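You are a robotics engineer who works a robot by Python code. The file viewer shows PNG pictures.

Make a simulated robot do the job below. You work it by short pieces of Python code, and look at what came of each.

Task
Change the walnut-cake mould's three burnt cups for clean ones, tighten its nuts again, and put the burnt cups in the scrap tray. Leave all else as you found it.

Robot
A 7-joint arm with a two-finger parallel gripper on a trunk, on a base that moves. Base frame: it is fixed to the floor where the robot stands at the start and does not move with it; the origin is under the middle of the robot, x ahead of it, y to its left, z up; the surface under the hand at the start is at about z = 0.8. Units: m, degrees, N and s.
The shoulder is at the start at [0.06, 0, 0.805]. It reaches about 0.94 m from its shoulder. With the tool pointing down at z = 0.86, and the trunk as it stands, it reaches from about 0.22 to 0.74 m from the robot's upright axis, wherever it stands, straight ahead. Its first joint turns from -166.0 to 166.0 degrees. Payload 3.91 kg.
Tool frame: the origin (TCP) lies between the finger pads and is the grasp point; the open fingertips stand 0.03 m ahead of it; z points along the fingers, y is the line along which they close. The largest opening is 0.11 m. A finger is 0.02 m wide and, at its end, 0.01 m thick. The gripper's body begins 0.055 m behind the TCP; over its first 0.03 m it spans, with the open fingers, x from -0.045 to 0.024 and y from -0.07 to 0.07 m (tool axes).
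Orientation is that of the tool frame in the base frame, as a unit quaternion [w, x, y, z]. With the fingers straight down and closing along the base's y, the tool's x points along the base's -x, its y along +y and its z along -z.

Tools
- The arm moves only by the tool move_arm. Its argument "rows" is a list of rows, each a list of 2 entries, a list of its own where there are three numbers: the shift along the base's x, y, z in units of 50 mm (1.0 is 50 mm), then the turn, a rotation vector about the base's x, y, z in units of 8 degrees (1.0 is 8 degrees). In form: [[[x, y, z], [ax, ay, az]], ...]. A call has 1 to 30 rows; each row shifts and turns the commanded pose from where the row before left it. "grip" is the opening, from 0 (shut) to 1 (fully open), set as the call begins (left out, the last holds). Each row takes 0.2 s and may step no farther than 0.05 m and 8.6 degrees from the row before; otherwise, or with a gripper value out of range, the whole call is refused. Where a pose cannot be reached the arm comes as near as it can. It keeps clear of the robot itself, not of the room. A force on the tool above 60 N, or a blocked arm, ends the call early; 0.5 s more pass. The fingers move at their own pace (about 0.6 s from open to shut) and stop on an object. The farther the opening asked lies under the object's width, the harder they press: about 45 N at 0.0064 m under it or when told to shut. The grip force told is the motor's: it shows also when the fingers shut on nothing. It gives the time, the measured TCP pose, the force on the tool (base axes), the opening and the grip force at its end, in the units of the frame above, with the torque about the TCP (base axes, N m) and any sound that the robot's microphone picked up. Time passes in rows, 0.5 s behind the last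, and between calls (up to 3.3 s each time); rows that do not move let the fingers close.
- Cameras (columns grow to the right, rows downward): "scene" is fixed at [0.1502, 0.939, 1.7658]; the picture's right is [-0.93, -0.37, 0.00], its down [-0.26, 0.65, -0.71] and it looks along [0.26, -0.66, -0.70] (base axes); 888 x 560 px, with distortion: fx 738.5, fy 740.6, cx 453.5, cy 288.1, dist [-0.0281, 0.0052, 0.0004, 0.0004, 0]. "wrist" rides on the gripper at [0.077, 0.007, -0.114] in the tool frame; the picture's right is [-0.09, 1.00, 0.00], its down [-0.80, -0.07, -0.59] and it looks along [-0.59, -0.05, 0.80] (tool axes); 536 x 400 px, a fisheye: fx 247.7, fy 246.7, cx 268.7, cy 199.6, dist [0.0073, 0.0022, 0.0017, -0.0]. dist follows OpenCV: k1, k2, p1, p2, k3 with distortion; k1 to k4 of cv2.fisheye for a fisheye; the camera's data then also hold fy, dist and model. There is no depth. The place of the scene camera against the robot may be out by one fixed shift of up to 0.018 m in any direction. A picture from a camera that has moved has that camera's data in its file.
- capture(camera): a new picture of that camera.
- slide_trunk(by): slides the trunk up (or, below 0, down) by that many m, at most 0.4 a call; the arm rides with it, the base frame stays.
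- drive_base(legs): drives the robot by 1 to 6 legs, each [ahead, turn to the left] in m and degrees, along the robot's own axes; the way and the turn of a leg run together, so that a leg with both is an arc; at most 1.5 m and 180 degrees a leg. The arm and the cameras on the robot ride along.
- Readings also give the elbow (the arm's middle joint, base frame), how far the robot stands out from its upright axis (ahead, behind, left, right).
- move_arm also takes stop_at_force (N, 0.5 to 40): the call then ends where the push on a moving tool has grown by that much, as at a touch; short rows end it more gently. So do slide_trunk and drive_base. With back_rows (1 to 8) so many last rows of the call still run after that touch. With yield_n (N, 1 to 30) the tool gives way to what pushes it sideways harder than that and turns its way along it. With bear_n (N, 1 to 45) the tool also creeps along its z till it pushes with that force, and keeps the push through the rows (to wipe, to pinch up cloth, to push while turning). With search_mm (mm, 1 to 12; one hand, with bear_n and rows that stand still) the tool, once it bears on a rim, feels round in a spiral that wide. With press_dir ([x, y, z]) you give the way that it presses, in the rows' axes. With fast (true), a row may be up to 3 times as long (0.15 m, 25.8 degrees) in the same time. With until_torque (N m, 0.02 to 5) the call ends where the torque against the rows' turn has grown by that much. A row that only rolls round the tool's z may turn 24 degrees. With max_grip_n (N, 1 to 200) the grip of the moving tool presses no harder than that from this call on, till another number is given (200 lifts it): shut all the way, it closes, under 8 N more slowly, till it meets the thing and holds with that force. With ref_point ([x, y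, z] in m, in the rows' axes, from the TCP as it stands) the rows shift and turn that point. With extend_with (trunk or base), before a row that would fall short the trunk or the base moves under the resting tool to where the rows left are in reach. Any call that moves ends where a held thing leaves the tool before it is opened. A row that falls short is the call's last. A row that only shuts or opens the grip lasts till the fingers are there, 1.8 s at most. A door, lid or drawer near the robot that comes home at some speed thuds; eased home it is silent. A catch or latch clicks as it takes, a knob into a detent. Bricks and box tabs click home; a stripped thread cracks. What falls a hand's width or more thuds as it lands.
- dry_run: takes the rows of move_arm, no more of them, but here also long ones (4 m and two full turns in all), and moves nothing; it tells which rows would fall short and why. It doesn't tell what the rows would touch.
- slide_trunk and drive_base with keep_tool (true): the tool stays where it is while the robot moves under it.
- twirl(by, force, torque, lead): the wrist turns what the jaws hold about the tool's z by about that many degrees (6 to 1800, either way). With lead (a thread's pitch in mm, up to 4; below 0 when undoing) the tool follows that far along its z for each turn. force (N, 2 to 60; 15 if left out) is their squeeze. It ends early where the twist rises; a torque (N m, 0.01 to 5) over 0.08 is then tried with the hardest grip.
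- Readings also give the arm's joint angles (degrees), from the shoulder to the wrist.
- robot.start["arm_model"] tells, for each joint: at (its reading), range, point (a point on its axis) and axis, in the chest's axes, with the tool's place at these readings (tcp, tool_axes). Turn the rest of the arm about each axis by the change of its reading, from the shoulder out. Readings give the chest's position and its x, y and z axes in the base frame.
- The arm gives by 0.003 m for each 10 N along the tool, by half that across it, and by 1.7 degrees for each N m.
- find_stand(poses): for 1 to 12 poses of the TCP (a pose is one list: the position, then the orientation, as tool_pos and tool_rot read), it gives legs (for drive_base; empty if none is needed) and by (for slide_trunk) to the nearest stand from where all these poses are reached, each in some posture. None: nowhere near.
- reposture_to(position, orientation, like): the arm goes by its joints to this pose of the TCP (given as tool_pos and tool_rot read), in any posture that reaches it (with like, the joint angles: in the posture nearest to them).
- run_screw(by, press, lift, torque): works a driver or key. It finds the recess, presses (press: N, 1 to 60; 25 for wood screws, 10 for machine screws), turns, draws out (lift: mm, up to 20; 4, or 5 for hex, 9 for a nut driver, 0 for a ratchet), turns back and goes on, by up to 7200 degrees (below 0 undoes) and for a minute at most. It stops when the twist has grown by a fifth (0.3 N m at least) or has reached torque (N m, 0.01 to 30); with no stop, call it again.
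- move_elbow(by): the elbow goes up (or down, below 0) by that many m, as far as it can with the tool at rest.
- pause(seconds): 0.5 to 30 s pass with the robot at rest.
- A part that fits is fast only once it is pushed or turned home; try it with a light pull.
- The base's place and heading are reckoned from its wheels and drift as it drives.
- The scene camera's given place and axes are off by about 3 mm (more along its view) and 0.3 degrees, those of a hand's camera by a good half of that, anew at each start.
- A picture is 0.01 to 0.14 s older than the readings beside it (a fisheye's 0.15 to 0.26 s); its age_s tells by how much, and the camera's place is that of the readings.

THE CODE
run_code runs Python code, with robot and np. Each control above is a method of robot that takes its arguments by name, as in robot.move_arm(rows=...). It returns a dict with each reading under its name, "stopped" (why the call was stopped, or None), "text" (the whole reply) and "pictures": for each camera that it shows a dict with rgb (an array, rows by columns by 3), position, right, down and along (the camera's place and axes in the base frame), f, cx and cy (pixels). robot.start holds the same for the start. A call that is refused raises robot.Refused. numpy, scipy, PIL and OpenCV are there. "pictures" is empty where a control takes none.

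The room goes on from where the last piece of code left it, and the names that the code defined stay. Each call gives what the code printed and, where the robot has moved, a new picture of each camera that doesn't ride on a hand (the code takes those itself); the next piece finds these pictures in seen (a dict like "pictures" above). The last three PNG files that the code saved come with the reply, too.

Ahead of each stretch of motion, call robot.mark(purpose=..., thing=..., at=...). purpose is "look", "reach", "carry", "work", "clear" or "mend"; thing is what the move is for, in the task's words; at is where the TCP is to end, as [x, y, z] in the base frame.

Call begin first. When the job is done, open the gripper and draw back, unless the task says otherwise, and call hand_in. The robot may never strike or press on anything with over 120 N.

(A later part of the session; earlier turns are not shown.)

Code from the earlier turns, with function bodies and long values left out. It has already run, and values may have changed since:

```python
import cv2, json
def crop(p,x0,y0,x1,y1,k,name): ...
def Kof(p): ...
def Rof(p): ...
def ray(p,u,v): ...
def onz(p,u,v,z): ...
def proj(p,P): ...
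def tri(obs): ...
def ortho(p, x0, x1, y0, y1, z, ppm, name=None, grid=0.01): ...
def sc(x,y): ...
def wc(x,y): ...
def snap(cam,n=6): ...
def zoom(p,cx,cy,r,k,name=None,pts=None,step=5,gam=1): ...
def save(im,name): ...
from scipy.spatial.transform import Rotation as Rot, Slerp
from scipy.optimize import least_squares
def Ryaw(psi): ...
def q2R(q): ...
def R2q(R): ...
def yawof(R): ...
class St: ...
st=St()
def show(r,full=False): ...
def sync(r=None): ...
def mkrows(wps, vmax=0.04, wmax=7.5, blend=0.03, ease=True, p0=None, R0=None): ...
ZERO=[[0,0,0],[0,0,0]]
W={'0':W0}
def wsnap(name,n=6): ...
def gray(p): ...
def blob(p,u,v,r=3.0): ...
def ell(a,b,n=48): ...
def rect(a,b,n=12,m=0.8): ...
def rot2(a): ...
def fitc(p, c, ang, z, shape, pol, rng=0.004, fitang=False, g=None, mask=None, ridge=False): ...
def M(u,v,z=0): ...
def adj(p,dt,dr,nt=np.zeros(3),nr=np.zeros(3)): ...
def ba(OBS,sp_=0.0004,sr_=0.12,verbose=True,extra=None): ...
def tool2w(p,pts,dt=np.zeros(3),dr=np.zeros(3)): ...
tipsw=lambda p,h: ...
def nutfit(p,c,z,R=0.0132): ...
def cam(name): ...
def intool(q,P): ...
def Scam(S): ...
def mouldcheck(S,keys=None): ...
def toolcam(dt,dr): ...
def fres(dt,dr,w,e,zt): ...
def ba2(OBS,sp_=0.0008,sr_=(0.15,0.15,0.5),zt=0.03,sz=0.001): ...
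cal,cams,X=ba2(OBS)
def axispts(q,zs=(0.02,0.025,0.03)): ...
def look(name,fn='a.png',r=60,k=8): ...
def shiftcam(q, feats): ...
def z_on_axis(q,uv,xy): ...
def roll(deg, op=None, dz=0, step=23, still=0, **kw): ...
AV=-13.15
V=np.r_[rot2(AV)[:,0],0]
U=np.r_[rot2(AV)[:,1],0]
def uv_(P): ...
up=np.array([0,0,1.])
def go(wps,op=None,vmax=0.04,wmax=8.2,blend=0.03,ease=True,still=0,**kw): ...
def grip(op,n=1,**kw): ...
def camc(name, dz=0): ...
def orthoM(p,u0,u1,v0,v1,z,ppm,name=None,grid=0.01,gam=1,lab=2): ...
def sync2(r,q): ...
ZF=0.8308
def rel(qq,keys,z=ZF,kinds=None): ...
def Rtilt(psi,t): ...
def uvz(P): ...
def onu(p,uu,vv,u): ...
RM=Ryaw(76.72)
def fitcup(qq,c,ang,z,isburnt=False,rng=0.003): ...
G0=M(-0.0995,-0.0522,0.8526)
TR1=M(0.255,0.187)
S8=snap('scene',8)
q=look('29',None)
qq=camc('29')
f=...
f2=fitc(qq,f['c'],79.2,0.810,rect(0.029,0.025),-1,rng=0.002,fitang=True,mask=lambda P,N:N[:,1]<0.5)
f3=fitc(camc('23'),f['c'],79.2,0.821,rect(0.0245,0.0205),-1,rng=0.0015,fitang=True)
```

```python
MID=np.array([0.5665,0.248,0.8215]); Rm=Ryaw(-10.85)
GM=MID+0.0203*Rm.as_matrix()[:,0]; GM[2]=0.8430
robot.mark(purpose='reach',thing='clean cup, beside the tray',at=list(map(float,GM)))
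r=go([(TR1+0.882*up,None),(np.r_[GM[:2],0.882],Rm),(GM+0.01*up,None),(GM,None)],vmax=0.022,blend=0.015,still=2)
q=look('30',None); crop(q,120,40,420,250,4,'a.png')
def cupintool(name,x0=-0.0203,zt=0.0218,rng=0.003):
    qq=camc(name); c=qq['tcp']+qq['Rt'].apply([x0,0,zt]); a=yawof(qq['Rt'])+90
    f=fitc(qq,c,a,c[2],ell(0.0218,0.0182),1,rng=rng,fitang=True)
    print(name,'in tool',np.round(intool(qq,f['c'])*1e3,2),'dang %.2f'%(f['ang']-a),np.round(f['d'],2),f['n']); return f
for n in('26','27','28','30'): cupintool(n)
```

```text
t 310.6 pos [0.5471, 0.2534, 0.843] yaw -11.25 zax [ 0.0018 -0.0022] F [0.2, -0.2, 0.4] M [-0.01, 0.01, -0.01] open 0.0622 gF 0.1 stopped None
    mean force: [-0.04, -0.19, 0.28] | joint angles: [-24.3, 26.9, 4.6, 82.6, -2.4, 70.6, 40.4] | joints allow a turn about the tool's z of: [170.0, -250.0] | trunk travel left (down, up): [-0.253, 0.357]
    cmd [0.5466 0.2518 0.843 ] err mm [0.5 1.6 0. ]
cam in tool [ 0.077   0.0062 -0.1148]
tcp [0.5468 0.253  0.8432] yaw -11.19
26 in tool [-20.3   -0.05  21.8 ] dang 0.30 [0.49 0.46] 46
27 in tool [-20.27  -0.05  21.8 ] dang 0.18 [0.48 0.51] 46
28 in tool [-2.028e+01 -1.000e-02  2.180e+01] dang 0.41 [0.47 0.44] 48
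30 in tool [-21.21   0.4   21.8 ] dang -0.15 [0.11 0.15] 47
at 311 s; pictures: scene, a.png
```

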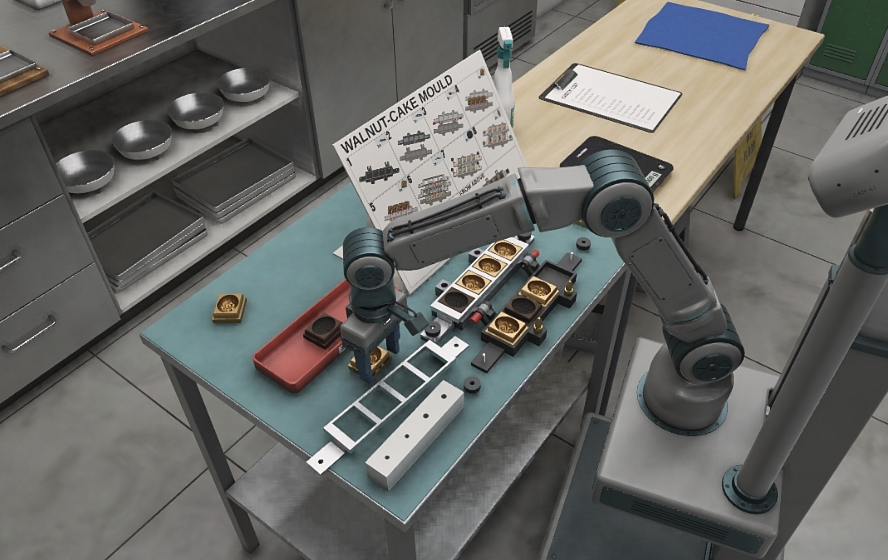

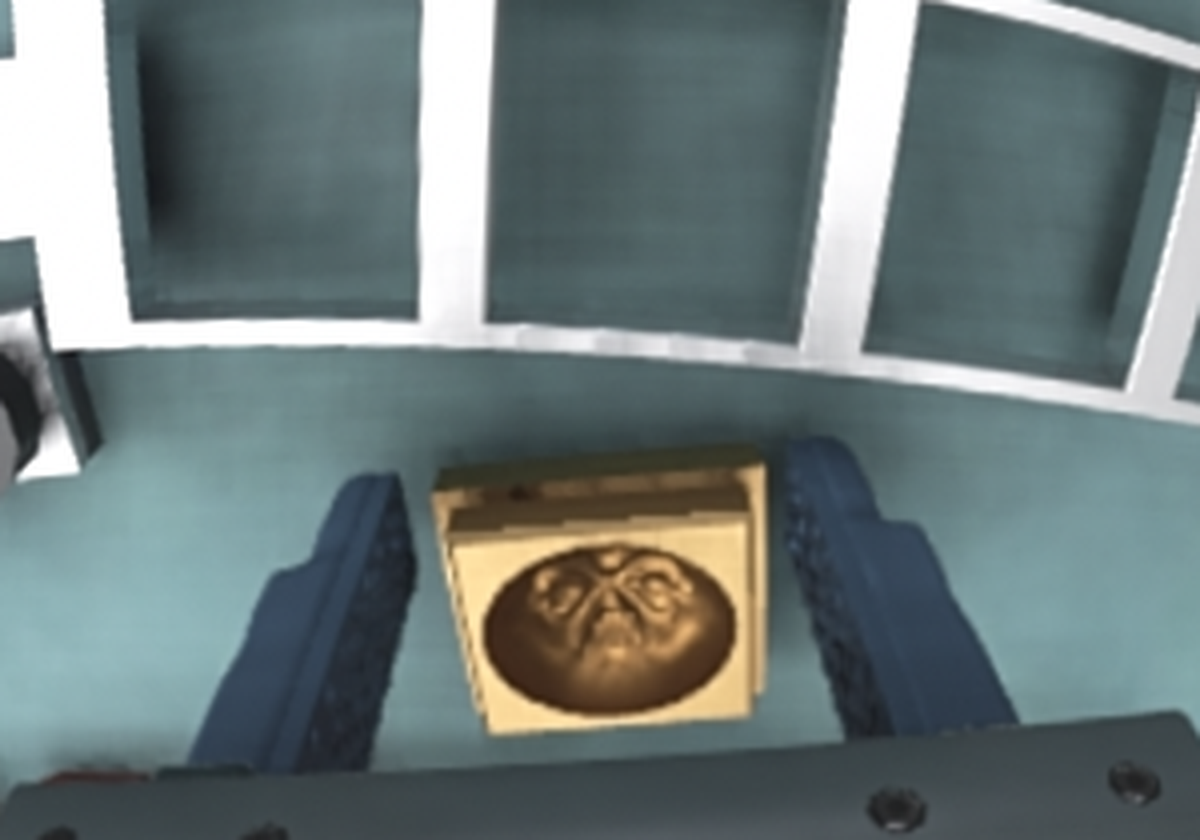

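```python
r=grip(0.0)
q=look('31',None); cupintool('31')
def side_by_side(names,fn,box=(205,130,335,240),k=5,gam=.6):
    ims=[]
    for n in names:
        x0,y0,x1,y1=box; im=cv2.resize(W[n]['rgb'][y0:y1,x0:x1],None,fx=k,fy=k,interpolation=cv2.INTER_CUBIC); ims.append((255*(im/255.)**gam).astype(np.uint8))
    save(np.hstack(ims),fn)
side_by_side(['28','31'],'a.png')
```

```text
t 311.6 pos [0.5473, 0.2533, 0.8431] yaw -11.25 zax [ 0.0018 -0.0022] F [-0.8, 0.4, 0.7] M [0.0, 0.0, 0.01] open 0.0493 gF 44.9 stopped None
    mean force: [-0.01, 0.26, 0.26] | joint angles: [-24.3, 26.9, 4.6, 82.6, -2.4, 70.6, 40.4] | joints allow a turn about the tool's z of: [170.0, -250.0] | trunk travel left (down, up): [-0.253, 0.357]
cam in tool [ 0.077   0.0061 -0.1148]
tcp [0.547  0.2528 0.8433] yaw -11.17
31 in tool [-20.9    0.14  21.8 ] dang 0.08 [0.13 0.06] 47
at 312 s; pictures: scene, a.png
```

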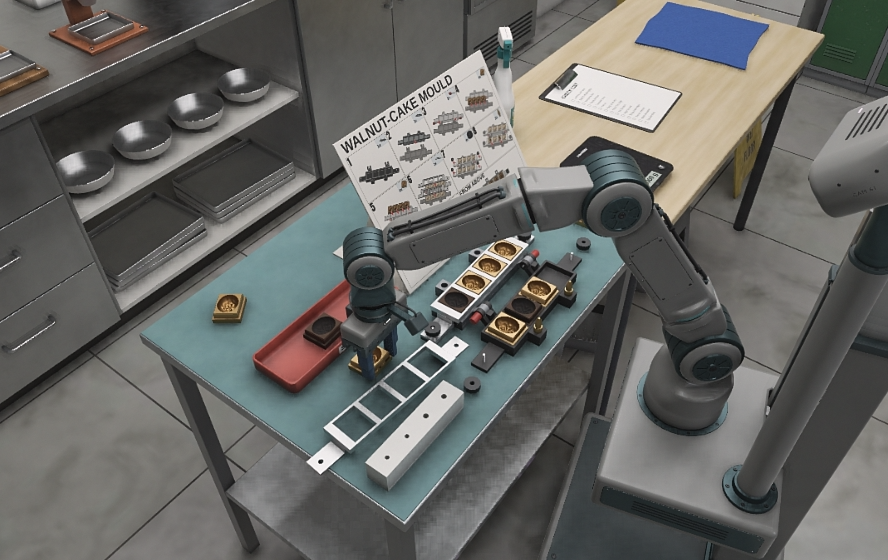

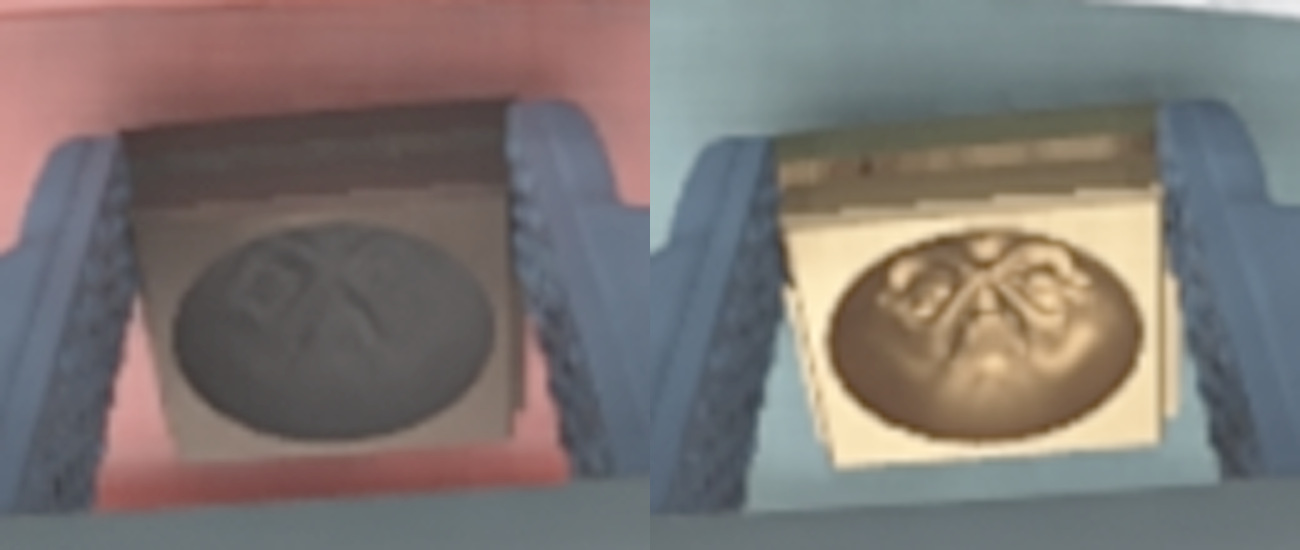

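```python
H0=M(-0.1001,-0.0523,0.8526)
robot.mark(purpose='carry',thing='clean cup, beside the tray',at=list(map(float,H0)))
r=go([(np.r_[GM[:2],0.905],None),(M(0.08,0.0,0.915),Ryaw(35)),(np.r_[H0[:2],0.908],RM),(H0+0.016*up,None)],vmax=0.038,blend=0.03,still=2)
q=look('32',None); cupintool('32'); qq=camc('32')
fitcup(qq,X['F0'],AV,ZF)
for n in('25','27','32'):
    qq=camc(n); uv=proj(qq,M(-0.1515,-0.0522,0.8219))[0]; b=blob(W[n],*uv,5); print(n,'stud',np.round(np.array(uv_(onz(qq,*b,0.8219)))*1e3,2))
save(np.hstack([orthoM(camc(n),-0.16,-0.07,-0.10,-0.005,0.820,7000,gam=.55,lab=1) for n in('27','32')]),'a.png')
```

```text
t 315.1 pos [0.3349, -0.0686, 0.8701] yaw 76.60 zax [ 0.0069 -0.0022] F [-0.3, -0.5, -0.3] M [-0.04, 0.0, 0.0] open 0.0493 gF 45.5 stopped None
    mean force: [0.68, 0.21, -1.5] | joint angles: [-2.9, -14.1, -14.1, 128.1, -3.7, 65.2, -85.8] | joints allow a turn about the tool's z of: [270.0, -160.0] | trunk travel left (down, up): [-0.253, 0.357]
    cmd [ 0.3353 -0.0684  0.8686] err mm [-0.4 -0.2  1.5]
cam in tool [ 0.0771  0.008  -0.1132]
tcp [ 0.3336 -0.0685  0.8688] yaw 76.64
32 in tool [-20.88   0.12  21.8 ] dang -0.35 [0.16 0.09] 47
ell [-81.3  50.9] [-0.31 -0.17] 46 | rect [-81.4  50.7] ang -13.26 [0.42 1.02] 48
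25 stud [-151.5  -52.9]
27 stud [-151.5  -52.4]
32 stud [-151.7  -52.8]
at 315 s; pictures: scene, a.png
```

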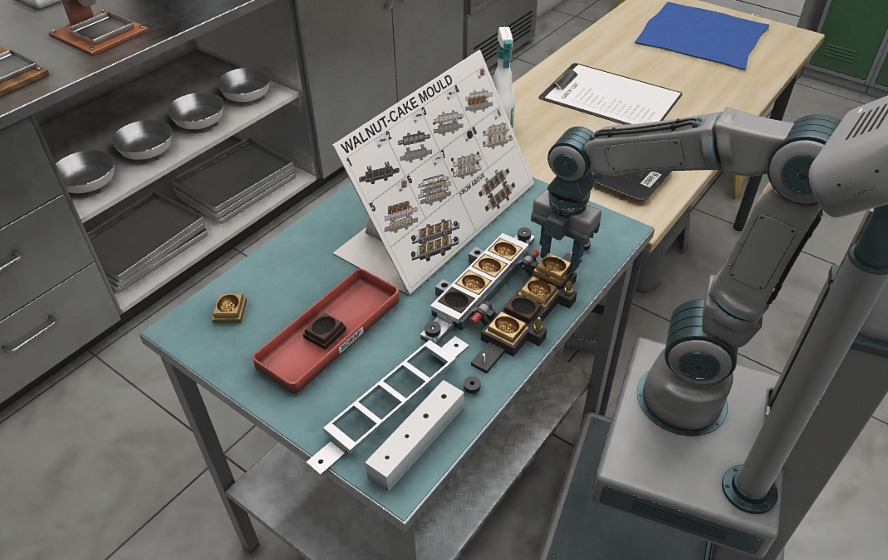

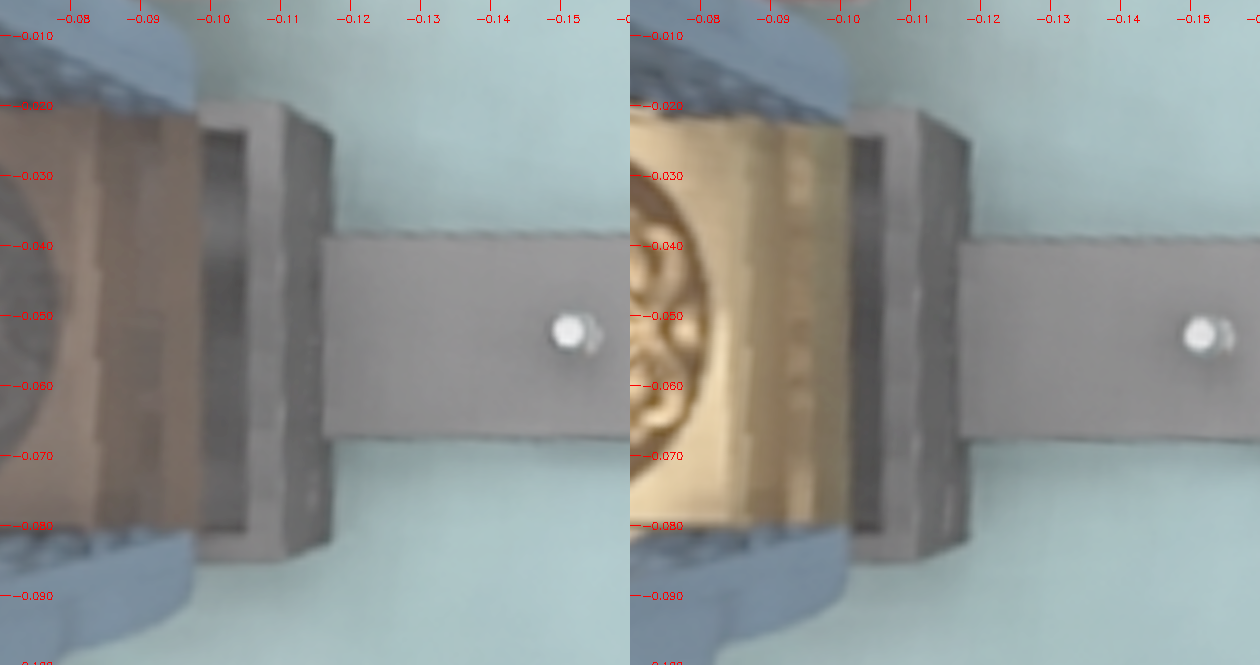

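```python
ID={'NR':M(-0.1525,-0.0522,0.8219),'FR':M(-0.1525,0.0522,0.8219),'NL':M(0.1525,-0.0522,0.8219),'FL':M(0.1525,0.0522,0.8219),'pR':M(-0.0541,-0.0972,0.8501),'pL':M(0.0541,-0.0972,0.8501)}
for i in range(4):
    ID['N%d'%i]=M(-0.0813+0.0542*i,-0.0522,ZF); ID['F%d'%i]=M(-0.0813+0.0542*i,0.0522,ZF)
def pert(q,x):
    q2=dict(q); Rz=Rot.from_rotvec(x[3:6]); q2['tcp']=q['tcp']+x[:3]; q2['position']=q2['tcp']+Rz.apply(q['position']-q['tcp']); q2['Rt']=Rz*q['Rt']
    for k in('right','down','along'): q2[k]=Rz.apply(q[k])
    return q2
def pnp(name,keys,sp_=0.002,sr_=0.3,extra=(),quiet=False):
    q=camc(name); q0=q
    for it in range(2):
        fe=list(extra)
        for k in keys:
            if k[1].isdigit():
                f=fitc(q,ID[k],AV,ZF,ell(0.0218,0.0182),1,rng=0.004 if it==0 else 0.002); fe.append((ID[k],proj(q,f['c'])[0]))
            else: fe.append((ID[k],np.array(blob(q,*proj(q,ID[k])[0],5))))
        fn=lambda x:np.r_[((proj(pert(q0,x),[f[0] for f in fe])-np.array([f[1] for f in fe]))/0.25).ravel(),x[:3]/sp_,x[3:]/np.radians(sr_)]
        r=least_squares(fn,np.zeros(6),x_scale=1e-3,loss='soft_l1',f_scale=2); q=pert(q0,r.x)
    if not quiet: print(name,'true-cmd mm (u,v,z)',np.round([r.x[:3]@U*1e3,r.x[:3]@V*1e3,r.x[2]*1e3],2),'rot',np.round(np.degrees(r.x[3:]),2),'yaw %.2f'%yawof(q['Rt']),'res',np.round(r.fun[:-6]*.25,2))
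    return q
for n,xy in[('25',None),('26',(-20.3,-.05)),('27',(-20.3,-.05)),('32',(-20.9,.12))]:
    qq=pnp(n,['NR','FR','F0']+(['N0'] if n=='25' else []))
    if xy: print('    cup at',np.round(np.array(uvz(qq['tcp']+qq['Rt'].apply([xy[0]/1e3,xy[1]/1e3,0.0218])))*1e3,2))
```

```text
25 true-cmd mm (u,v,z) [-0.81  0.6  -1.49] rot [-0.02  0.01  0.01] yaw 76.73 res [-0.22  0.21 -0.06 -0.31  0.07  0.1   0.21 -0.07]
26 true-cmd mm (u,v,z) [-0.8   0.49 -1.47] rot [ 0.04  0.08 -0.06] yaw 76.66 res [-0.08  0.06 -0.03 -0.2   0.12  0.1 ]
    cup at [-80.  -51.6 829.3]
27 true-cmd mm (u,v,z) [-0.78  0.3  -1.41] rot [ 0.    0.06 -0.01] yaw 76.71 res [-0.06  0.04 -0.02 -0.11  0.08  0.05]
    cup at [-80.  -51.8 851.4]
32 true-cmd mm (u,v,z) [-1.02  0.46  1.02] rot [ 0.03 -0.06  0.06] yaw 76.78 res [-0.06  0.01 -0.01 -0.15  0.07  0.15]
    cup at [-80.2 -51.9 847.8]
at 315 s; pictures: none, as the robot has not moved
```

```python
r=go([(np.r_[H0[:2],0.847],None)],vmax=0.003,ease=False,stop_at_force=4)
q=look('33',None); cupintool('33'); qq=pnp('33',['NR','FR','F0'])
print('cup at',np.round(np.array(uvz(qq['tcp']+qq['Rt'].apply([-0.0209,0.00012,0.0218])))*1e3,2))
crop(q,120,40,420,250,4,'a.png')
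```

```text
t 316.5 pos [0.3348, -0.0677, 0.8624] yaw 76.60 zax [ 0.0069 -0.0022] F [0.0, -0.3, -1.3] M [-0.05, -0.01, 0.0] open 0.0493 gF 44.9 stopped stopped in row 4: the force on the tool changed by as much as was asked; the commanded pose now lies on the row's line, as far along as the tool got
    joint angles: [-2.9, -13.8, -14.2, 129.0, -3.7, 64.0, -85.9] | joints allow a turn about the tool's z of: [270.0, -90.0] | trunk travel left (down, up): [-0.253, 0.357] | stopped in row 4: the force on the tool changed by as much as was asked; the commanded pose now lies on the row's line, as far along as the tool got
    cmd [ 0.3353 -0.0684  0.8624] err mm [-0.5  0.7  0. ]
cam in tool [ 0.0794  0.0061 -0.1139]
tcp [ 0.3349 -0.0702  0.8619] yaw 76.60
33 in tool [-20.9    0.09  21.8 ] dang -0.21 [0.18 0.12] 47
33 true-cmd mm (u,v,z) [-1.08  0.49  0.18] rot [-0.02  0.02 -0.12] yaw 76.60 res [-0.04  0.06 -0.06 -0.17  0.09  0.08]
cup at [-80.3 -51.8 840.8]
at 317 s; pictures: scene, a.png
```

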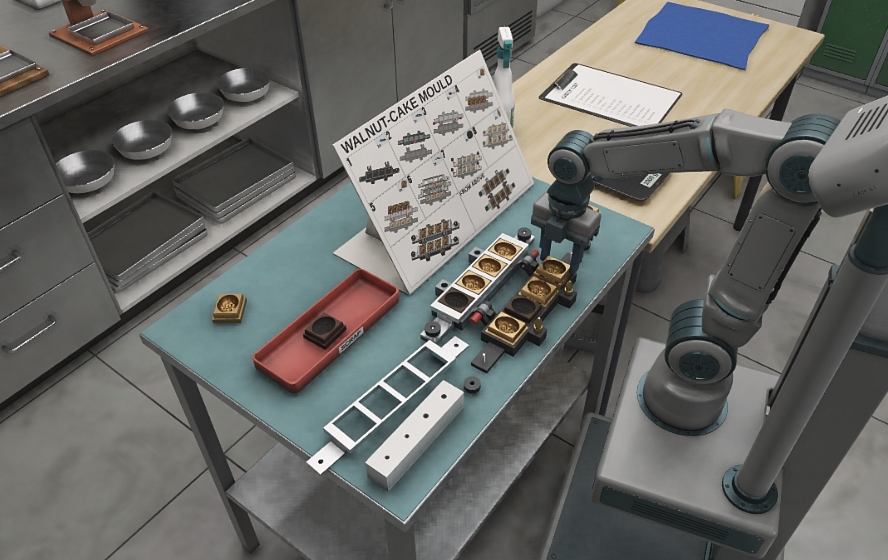

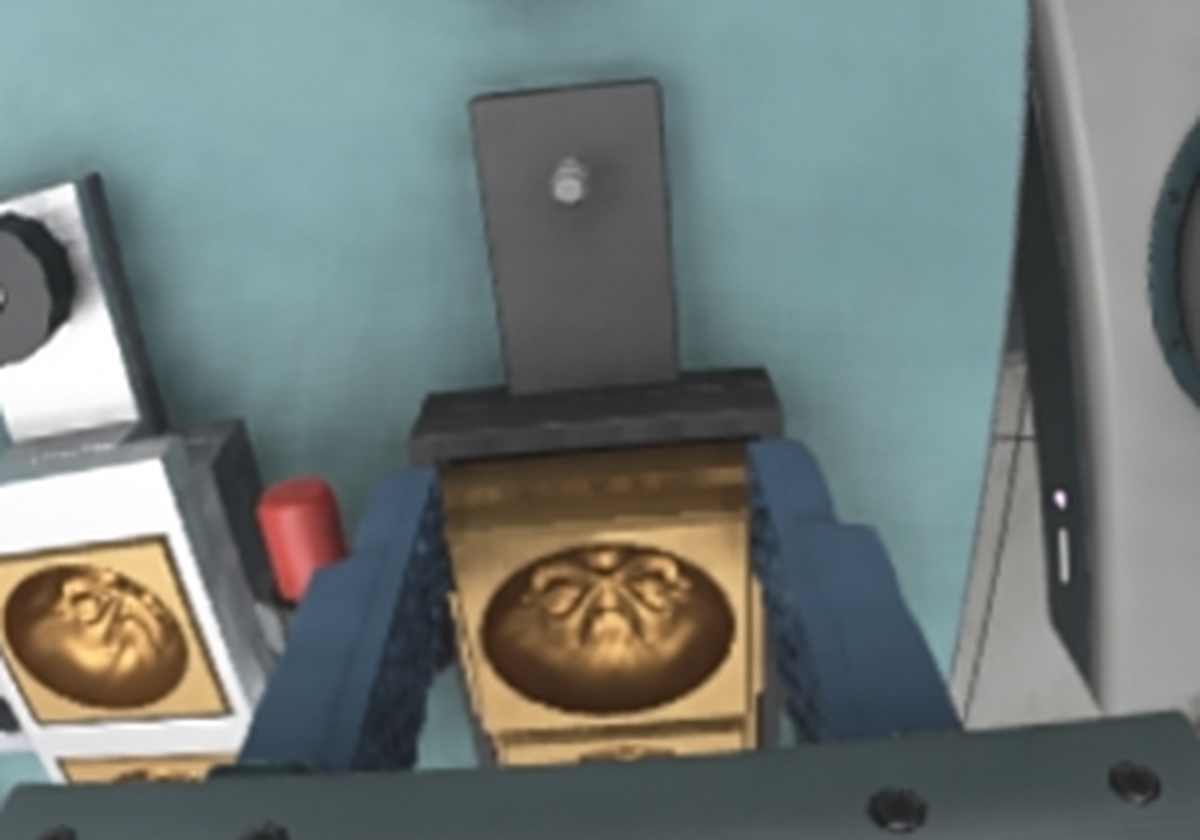

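```python
ims=[orthoM(pnp(n,['NR','FR','F0'],quiet=True),-0.116,-0.045,-0.092,-0.012,0.8195,7500,gam=.5,lab=1) for n in('25','33')]
save(np.hstack(ims),'a.png')
S9=snap('scene',10); zoom(S9,552,275,26,16,'b.png',gam=.55)
ims=[orthoM(pnp(n,['NR','FR','F0'],quiet=True),-0.114,-0.094,-0.09,-0.014,0.8195,12000,gam=.5,lab=1,grid=0.005) for n in('24','25','27','32','33')]
save(np.hstack(ims),'c.png')
```

```text
at 317 s; pictures: a.png, b.png, c.png
```

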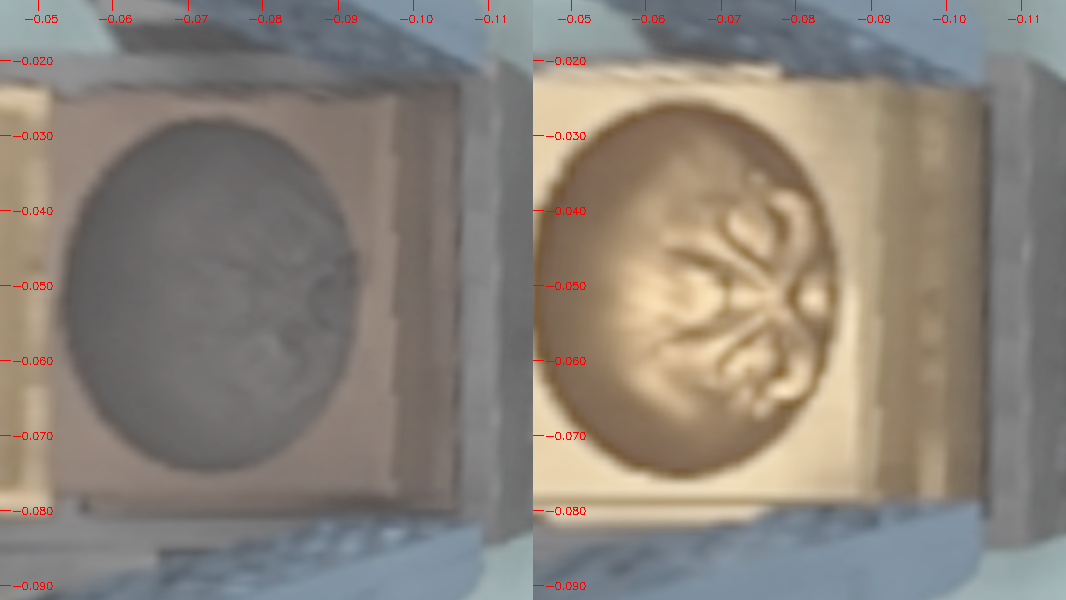

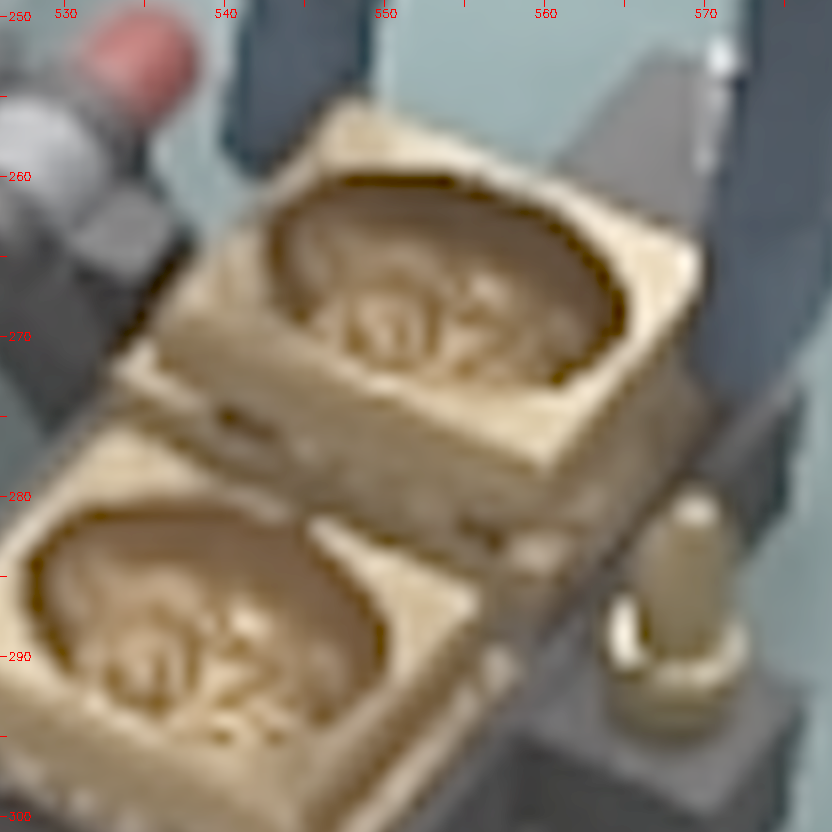

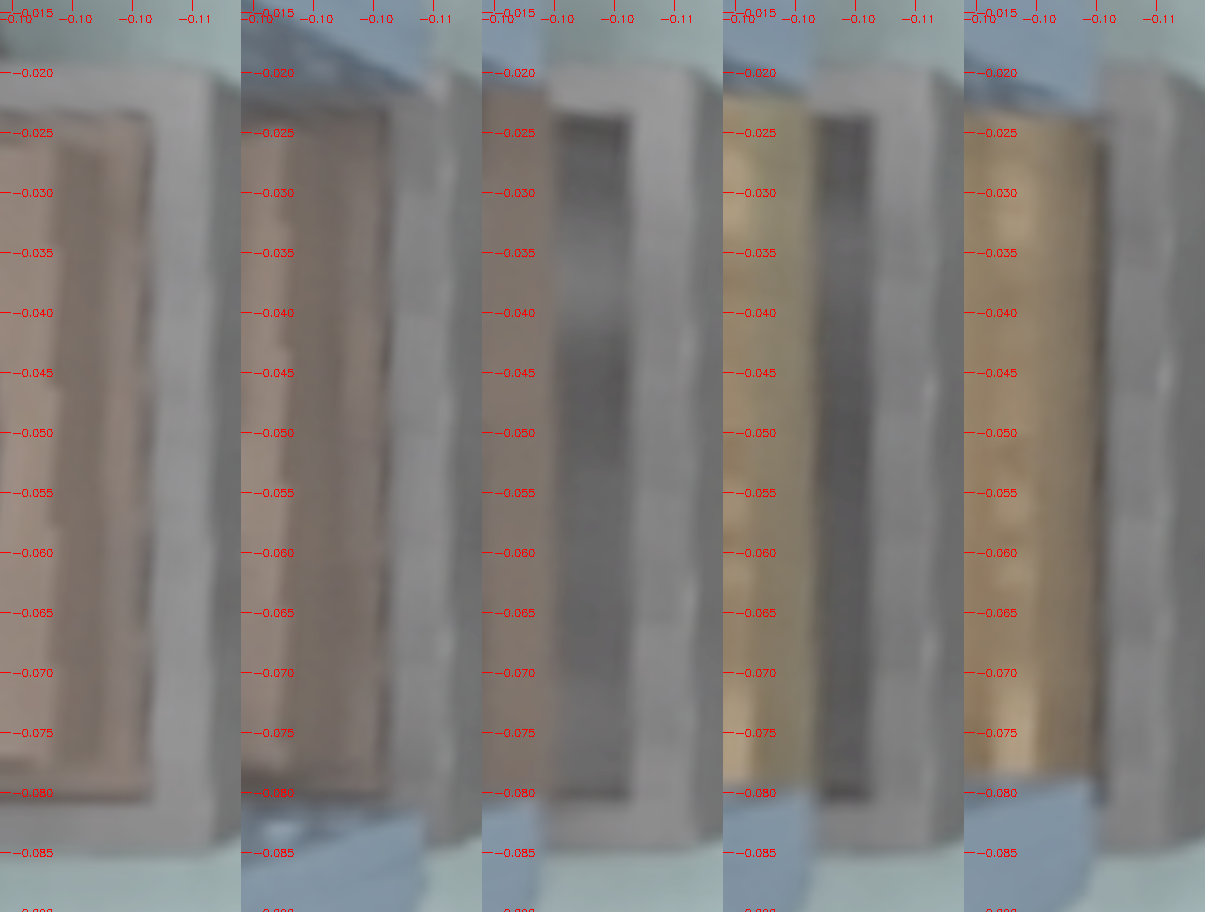

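```python
robot.mark(purpose='mend',thing='clean cup, beside the tray',at=list(map(float,H0)))
H0=H0-0.0008*U-0.0003*V
r=go([(np.r_[H0[:2],st.p[2]+0.0005],None),(np.r_[H0[:2],st.p[2]+0.0005],None),(np.r_[H0[:2],0.848],None)],vmax=0.002,ease=False,blend=0,stop_at_force=3) if False else None
rows=[[list(map(float,(np.r_[H0[:2],st.p[2]+0.0005]-st.p)/0.05)),[0,0,0]],ZERO]+[[[0,0,-0.0025/0.05],[0,0,0]]]*6
z0=st.p[2]+0.0005
r=robot.move_arm(rows=rows,stop_at_force=3); show(r)
st.p=np.r_[H0[:2],r['tool_pos'][2] if r['stopped'] else z0-0.015]
q=look('34',None); cupintool('34'); qq=pnp('34',['NR','FR','F0'])
print('cup at',np.round(np.array(uvz(qq['tcp']+qq['Rt'].apply([-0.0209,0.00012,0.0218])))*1e3,2))
crop(q,120,40,420,250,4,'a.png')
```

```text
t 318.6 pos [0.3341, -0.0691, 0.8529] yaw 76.51 zax [ 0.0069 -0.0022] F [0.0, 0.6, 0.5] M [0.02, 0.06, 0.0] open 0.0493 gF 45.2 stopped stopped in row 8: the force on the tool changed by as much as was asked; the commanded pose now lies on the row's line, as far along as the tool got
    joint angles: [-2.9, -13.2, -14.4, 130.2, -3.6, 62.2, -86.1] | joints allow a turn about the tool's z of: [270.0, -90.0] | trunk travel left (down, up): [-0.252, 0.358] | stopped in row 8: the force on the tool changed by as much as was asked; the commanded pose now lies on the row's line, as far along as the tool got
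cam in tool [ 0.0772  0.0062 -0.1154]
tcp [ 0.3343 -0.0694  0.8539] yaw 76.76
34 in tool [-20.92   0.1   21.8 ] dang -0.01 [0.17 0.12] 47
34 true-cmd mm (u,v,z) [-1.04  0.57 -0.26] rot [ 0.08 -0.03  0.07] yaw 76.79 res [-0.04 -0.02  0.04 -0.06  0.    0.08]
cup at [-81.  -52.1 830.9]
at 319 s; pictures: scene, a.png
```

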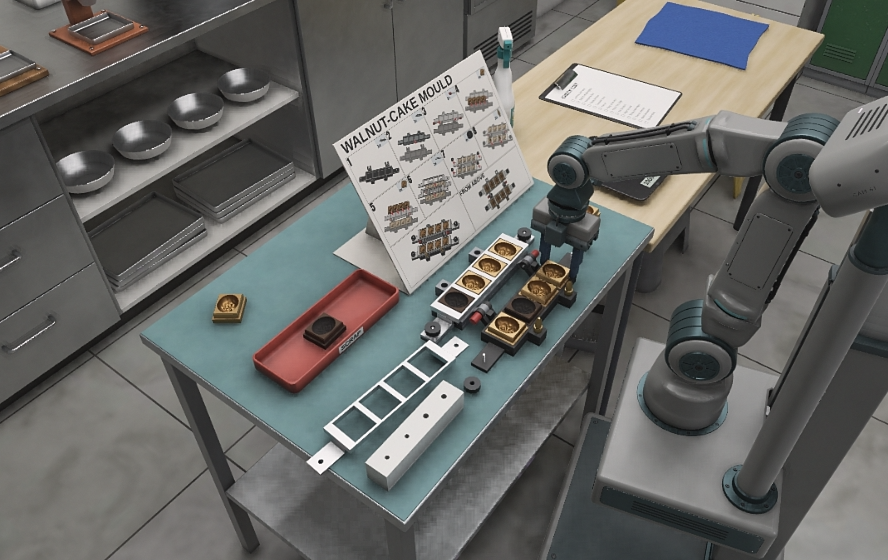

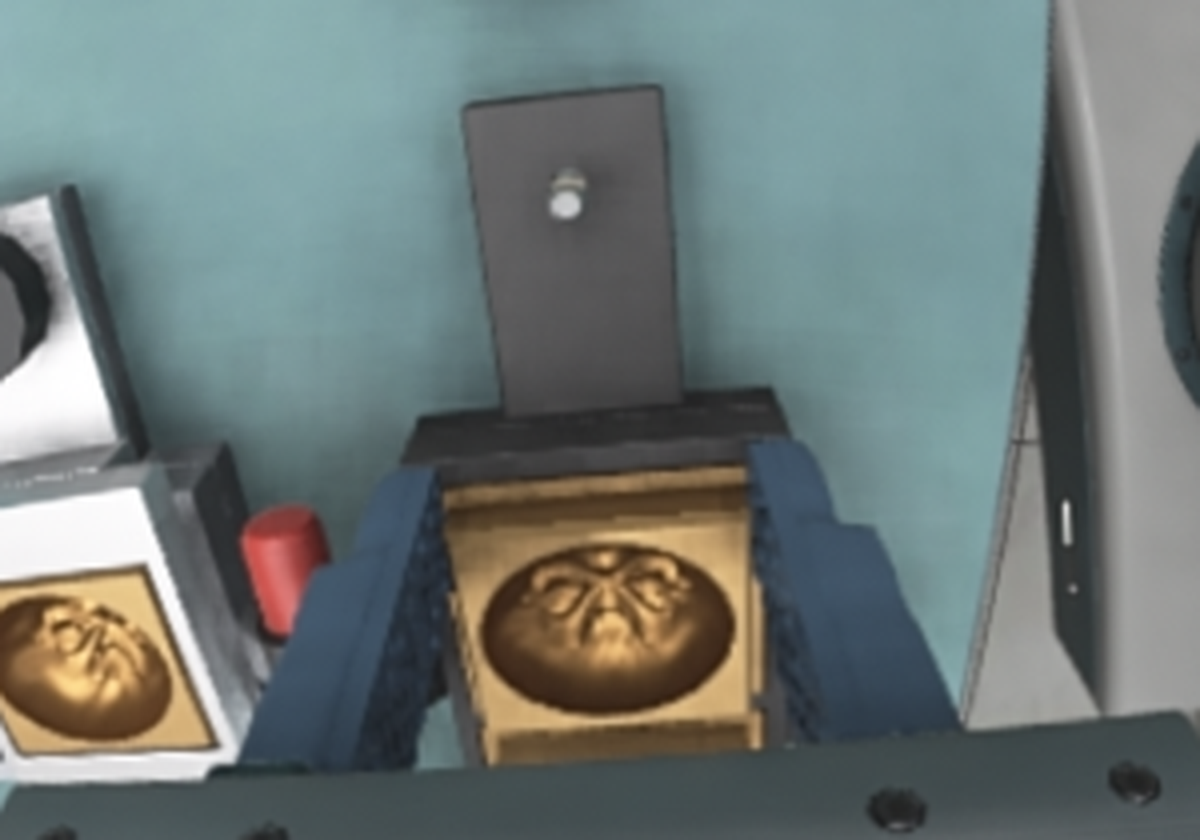

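```python
robot.mark(purpose='clear',thing='clean cup, beside the tray',at=list(map(float,st.p+0.03*up)))
r=grip(0.058)
q=look('35',None); qq=pnp('35',['NR','FR','F0']); f=fitc(qq,ID['N0'],AV,ZF,ell(0.0218,0.0182),1); print('N0 now',np.round(np.array(uv_(f['c']))*1e3,2),f['d'])
TILT=38; RT=Rtilt(76.75,TILT)
G2=M(0.0271-0.012+0.0006,-0.0527,0.8513)
robot.mark(purpose='reach',thing='burnt cup, near middle',at=list(map(float,G2)))
r=go([(st.p+0.035*up,None),(np.r_[G2[:2],0.895],RT),(G2+0.016*up,None)],vmax=0.03,blend=0.02,still=2)
q=look('36',None); crop(q,0,0,536,400,2.5,'a.png')
S10=snap('scene',8); crop(S10,440,170,640,390,5,'b.png')
```

```text
t 319.2 pos [0.334, -0.069, 0.8527] yaw 76.60 zax [ 0.0069 -0.0022] F [0.6, 0.7, -0.1] M [-0.03, 0.02, -0.05] open 0.0585 gF 0.1 stopped None
    mean force: [-0.25, -0.02, 0.19] | joint angles: [-2.9, -13.2, -14.4, 130.2, -3.7, 62.2, -86.1] | joints allow a turn about the tool's z of: [270.0, -90.0] | trunk travel left (down, up): [-0.252, 0.358]
cam in tool [ 0.0772  0.0063 -0.1155]
tcp [ 0.3342 -0.0693  0.8538] yaw 76.76
35 true-cmd mm (u,v,z) [-0.92  0.35 -0.32] rot [ 0.07 -0.    0.  ] yaw 76.72 res [-0.04  0.01  0.02 -0.09  0.03  0.08]
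N0 now [-80.9 -52.1] [0.20259653 0.13834286]
t 321.5 pos [0.3617, 0.0455, 0.8677] yaw 76.59 zax [0.1429 0.5975] F [-0.2, -0.3, 0.5] M [0.02, -0.01, 0.02] open 0.0585 gF 0.1 stopped None
    mean force: [0.16, -0.44, -0.15] | joint angles: [-11.1, -11.5, -23.7, 133.3, 38.2, 62.3, -108.6] | joints allow a turn about the tool's z of: [280.0, -160.0] | trunk travel left (down, up): [-0.252, 0.358]
    cmd [0.3613 0.0445 0.8673] err mm [0.4 1.  0.4]
cam in tool [ 0.0785  0.006  -0.1137]
tcp [0.3621 0.0445 0.8658] yaw 76.66
at 322 s; pictures: scene, a.png, b.png
```

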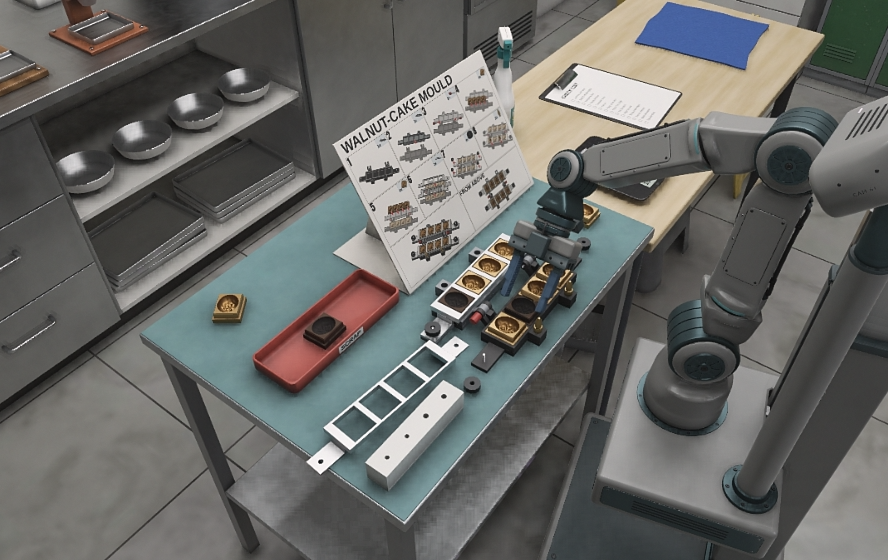

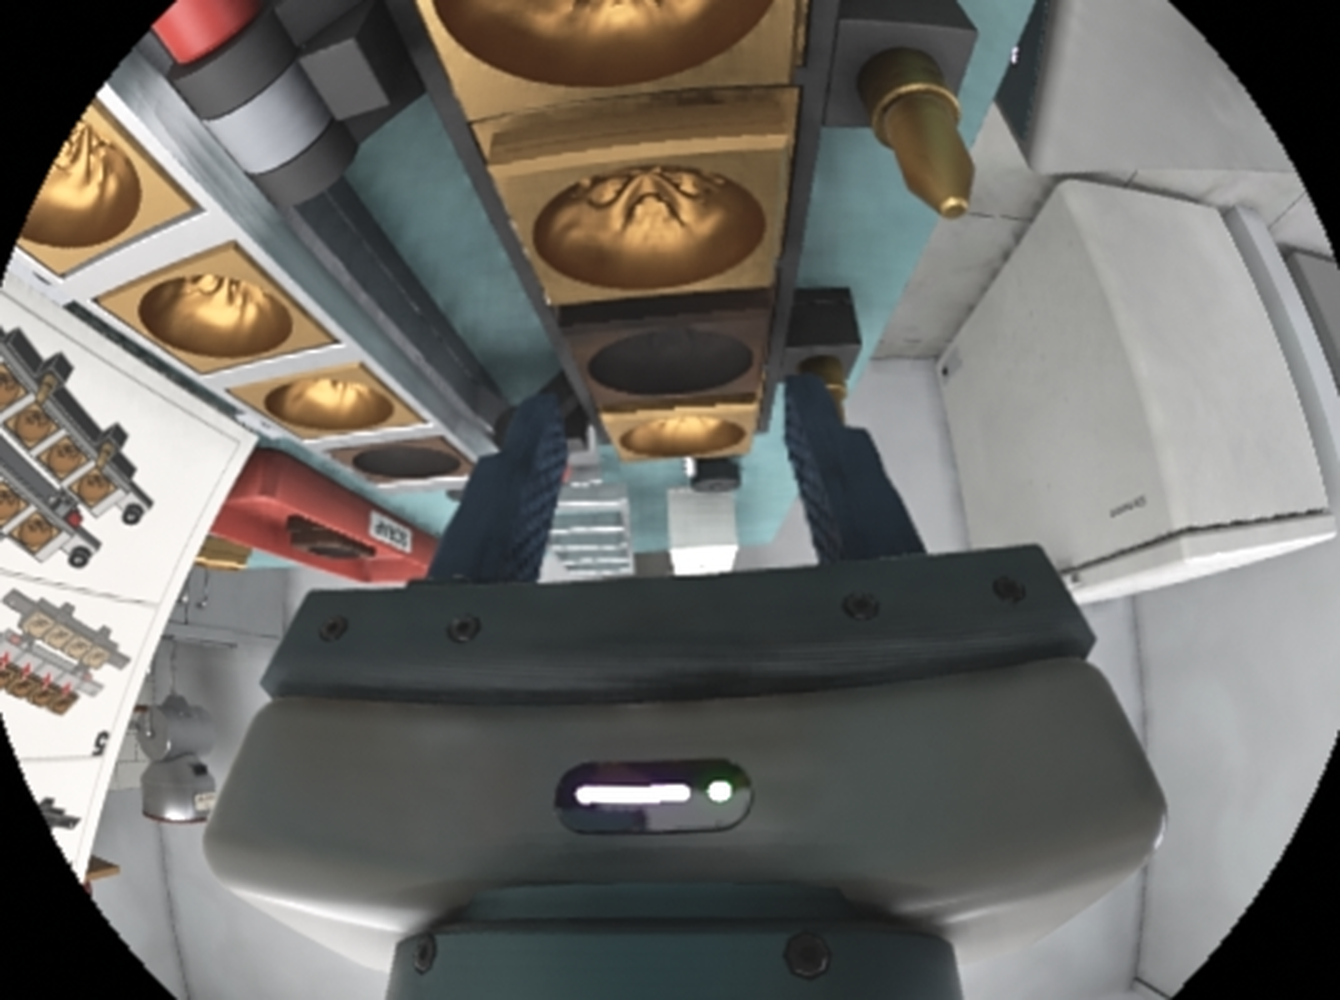

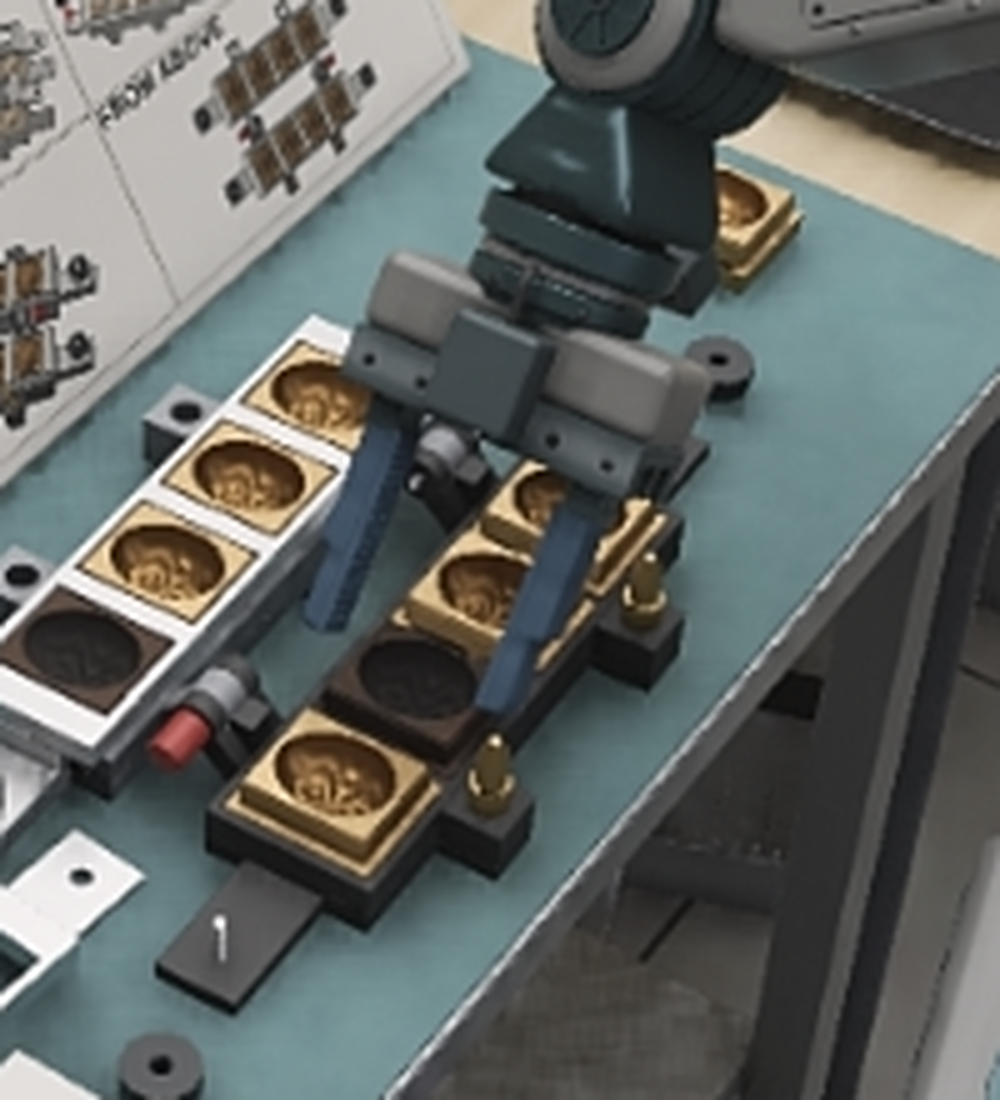

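```python
qq=pnp('36',['N1','F1','F2','F3','pR'])
for k in('N1','N2','N3','F1','F2'):
    f=fitc(qq,ID[k],AV,ZF,ell(0.0218,0.0182),1,rng=0.002); print(k,np.round(np.array(uv_(f['c']))*1e3,2),np.round(f['d'],2),f['n'])
print('corner',uvz(qq['tcp']+qq['Rt'].apply([0.0095,0,0.03])))
```

```text
36 true-cmd mm (u,v,z) [-0.51  1.27 -0.85] rot [-0.06  0.18 -0.1 ] yaw 76.65 res [ 0.04 -0.67 -0.13 -0.09 -0.02  0.13  0.21  0.11 -0.1   0.3 ]
N1 [-26.6 -52.1] [0.25 0.25] 45
N2 [ 27.6 -52.1] [0.26 0.15] 41
N3 [ 81.3 -52. ] [0.   0.71] 27
F1 [-27.   52.2] [-0.07  0.08] 43
F2 [26.9 52.1] [-0.17  0.25] 30
corner (0.0261, -0.0515, 0.8369)
at 322 s; pictures: none, as the robot has not moved
```

```python
G2=st.p-0.0007*V-0.0153*up
r=go([(G2,None)],vmax=0.005,ease=False,stop_at_force=4,still=2)
q=look('37',None); qq=pnp('37',['N1','F1','F2','F3','pR']); print('corner',uvz(qq['tcp']+qq['Rt'].apply([0.0095,0,0.03])))
if not r['stopped']:
    r=grip(0.0); q=look('38',None); qq=pnp('38',['N1','F1','F2','F3','pR'])
    f=fitc(qq,ID['N2'],AV,ZF,ell(0.0218,0.0182),1,rng=0.002); print(np.round(np.array(uv_(f['c']))*1e3,2),np.round(f['d'],2),f['n'],'in tool',np.round(intool(qq,f['c'])*1e3,2))
crop(q,120,40,420,250,4,'a.png')
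S11=snap('scene',8); zoom(S11,530,295,35,12,'b.png',gam=.6);
```

```text
t 322.9 pos [0.3594, 0.0447, 0.8527] yaw 76.46 zax [0.1424 0.5963] F [0.3, 0.2, -0.1] M [-0.01, 0.01, 0.03] open 0.0585 gF 0.1 stopped None
    mean force: [0.15, -0.1, -0.14] | joint angles: [-11.2, -10.3, -24.3, 135.1, 39.4, 60.5, -111.2] | joints allow a turn about the tool's z of: [290.0, -60.0] | trunk travel left (down, up): [-0.252, 0.358]
    cmd [0.3606 0.0446 0.852 ] err mm [-1.2  0.1  0.7]
cam in tool [ 0.0778  0.0046 -0.1138]
tcp [0.3611 0.044  0.8515] yaw 76.65
37 true-cmd mm (u,v,z) [-0.53  1.1  -0.67] rot [-0.12  0.05 -0.21] yaw 76.54 res [ 0.22 -0.7  -0.25 -0.1  -0.06  0.32  0.26  0.01 -0.19  0.27]
corner (0.0261, -0.0523, 0.8218)
t 323.9 pos [0.3594, 0.0447, 0.8527] yaw 76.46 zax [0.1424 0.5963] F [0.6, -0.3, 0.2] M [-0.01, 0.03, 0.0] open 0.0493 gF 45.2 stopped None
    mean force: [0.28, 0.02, 0.12] | joint angles: [-11.1, -10.3, -24.3, 135.1, 39.4, 60.5, -111.2] | joints allow a turn about the tool's z of: [290.0, -60.0] | trunk travel left (down, up): [-0.252, 0.358]
cam in tool [ 0.0778  0.0046 -0.1138]
tcp [0.3611 0.044  0.8515] yaw 76.65
38 true-cmd mm (u,v,z) [-0.81  1.09 -1.  ] rot [-0.12  0.16 -0.16] yaw 76.59 res [ 0.18 -0.65 -0.19 -0.07 -0.14  0.16  0.34  0.06 -0.16  0.27]
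[ 27.4 -52.3] [0.29 0.01] 39 in tool [ 2.550e+00 -1.000e-02  2.359e+01]
at 324 s; pictures: scene, a.png, b.png
```

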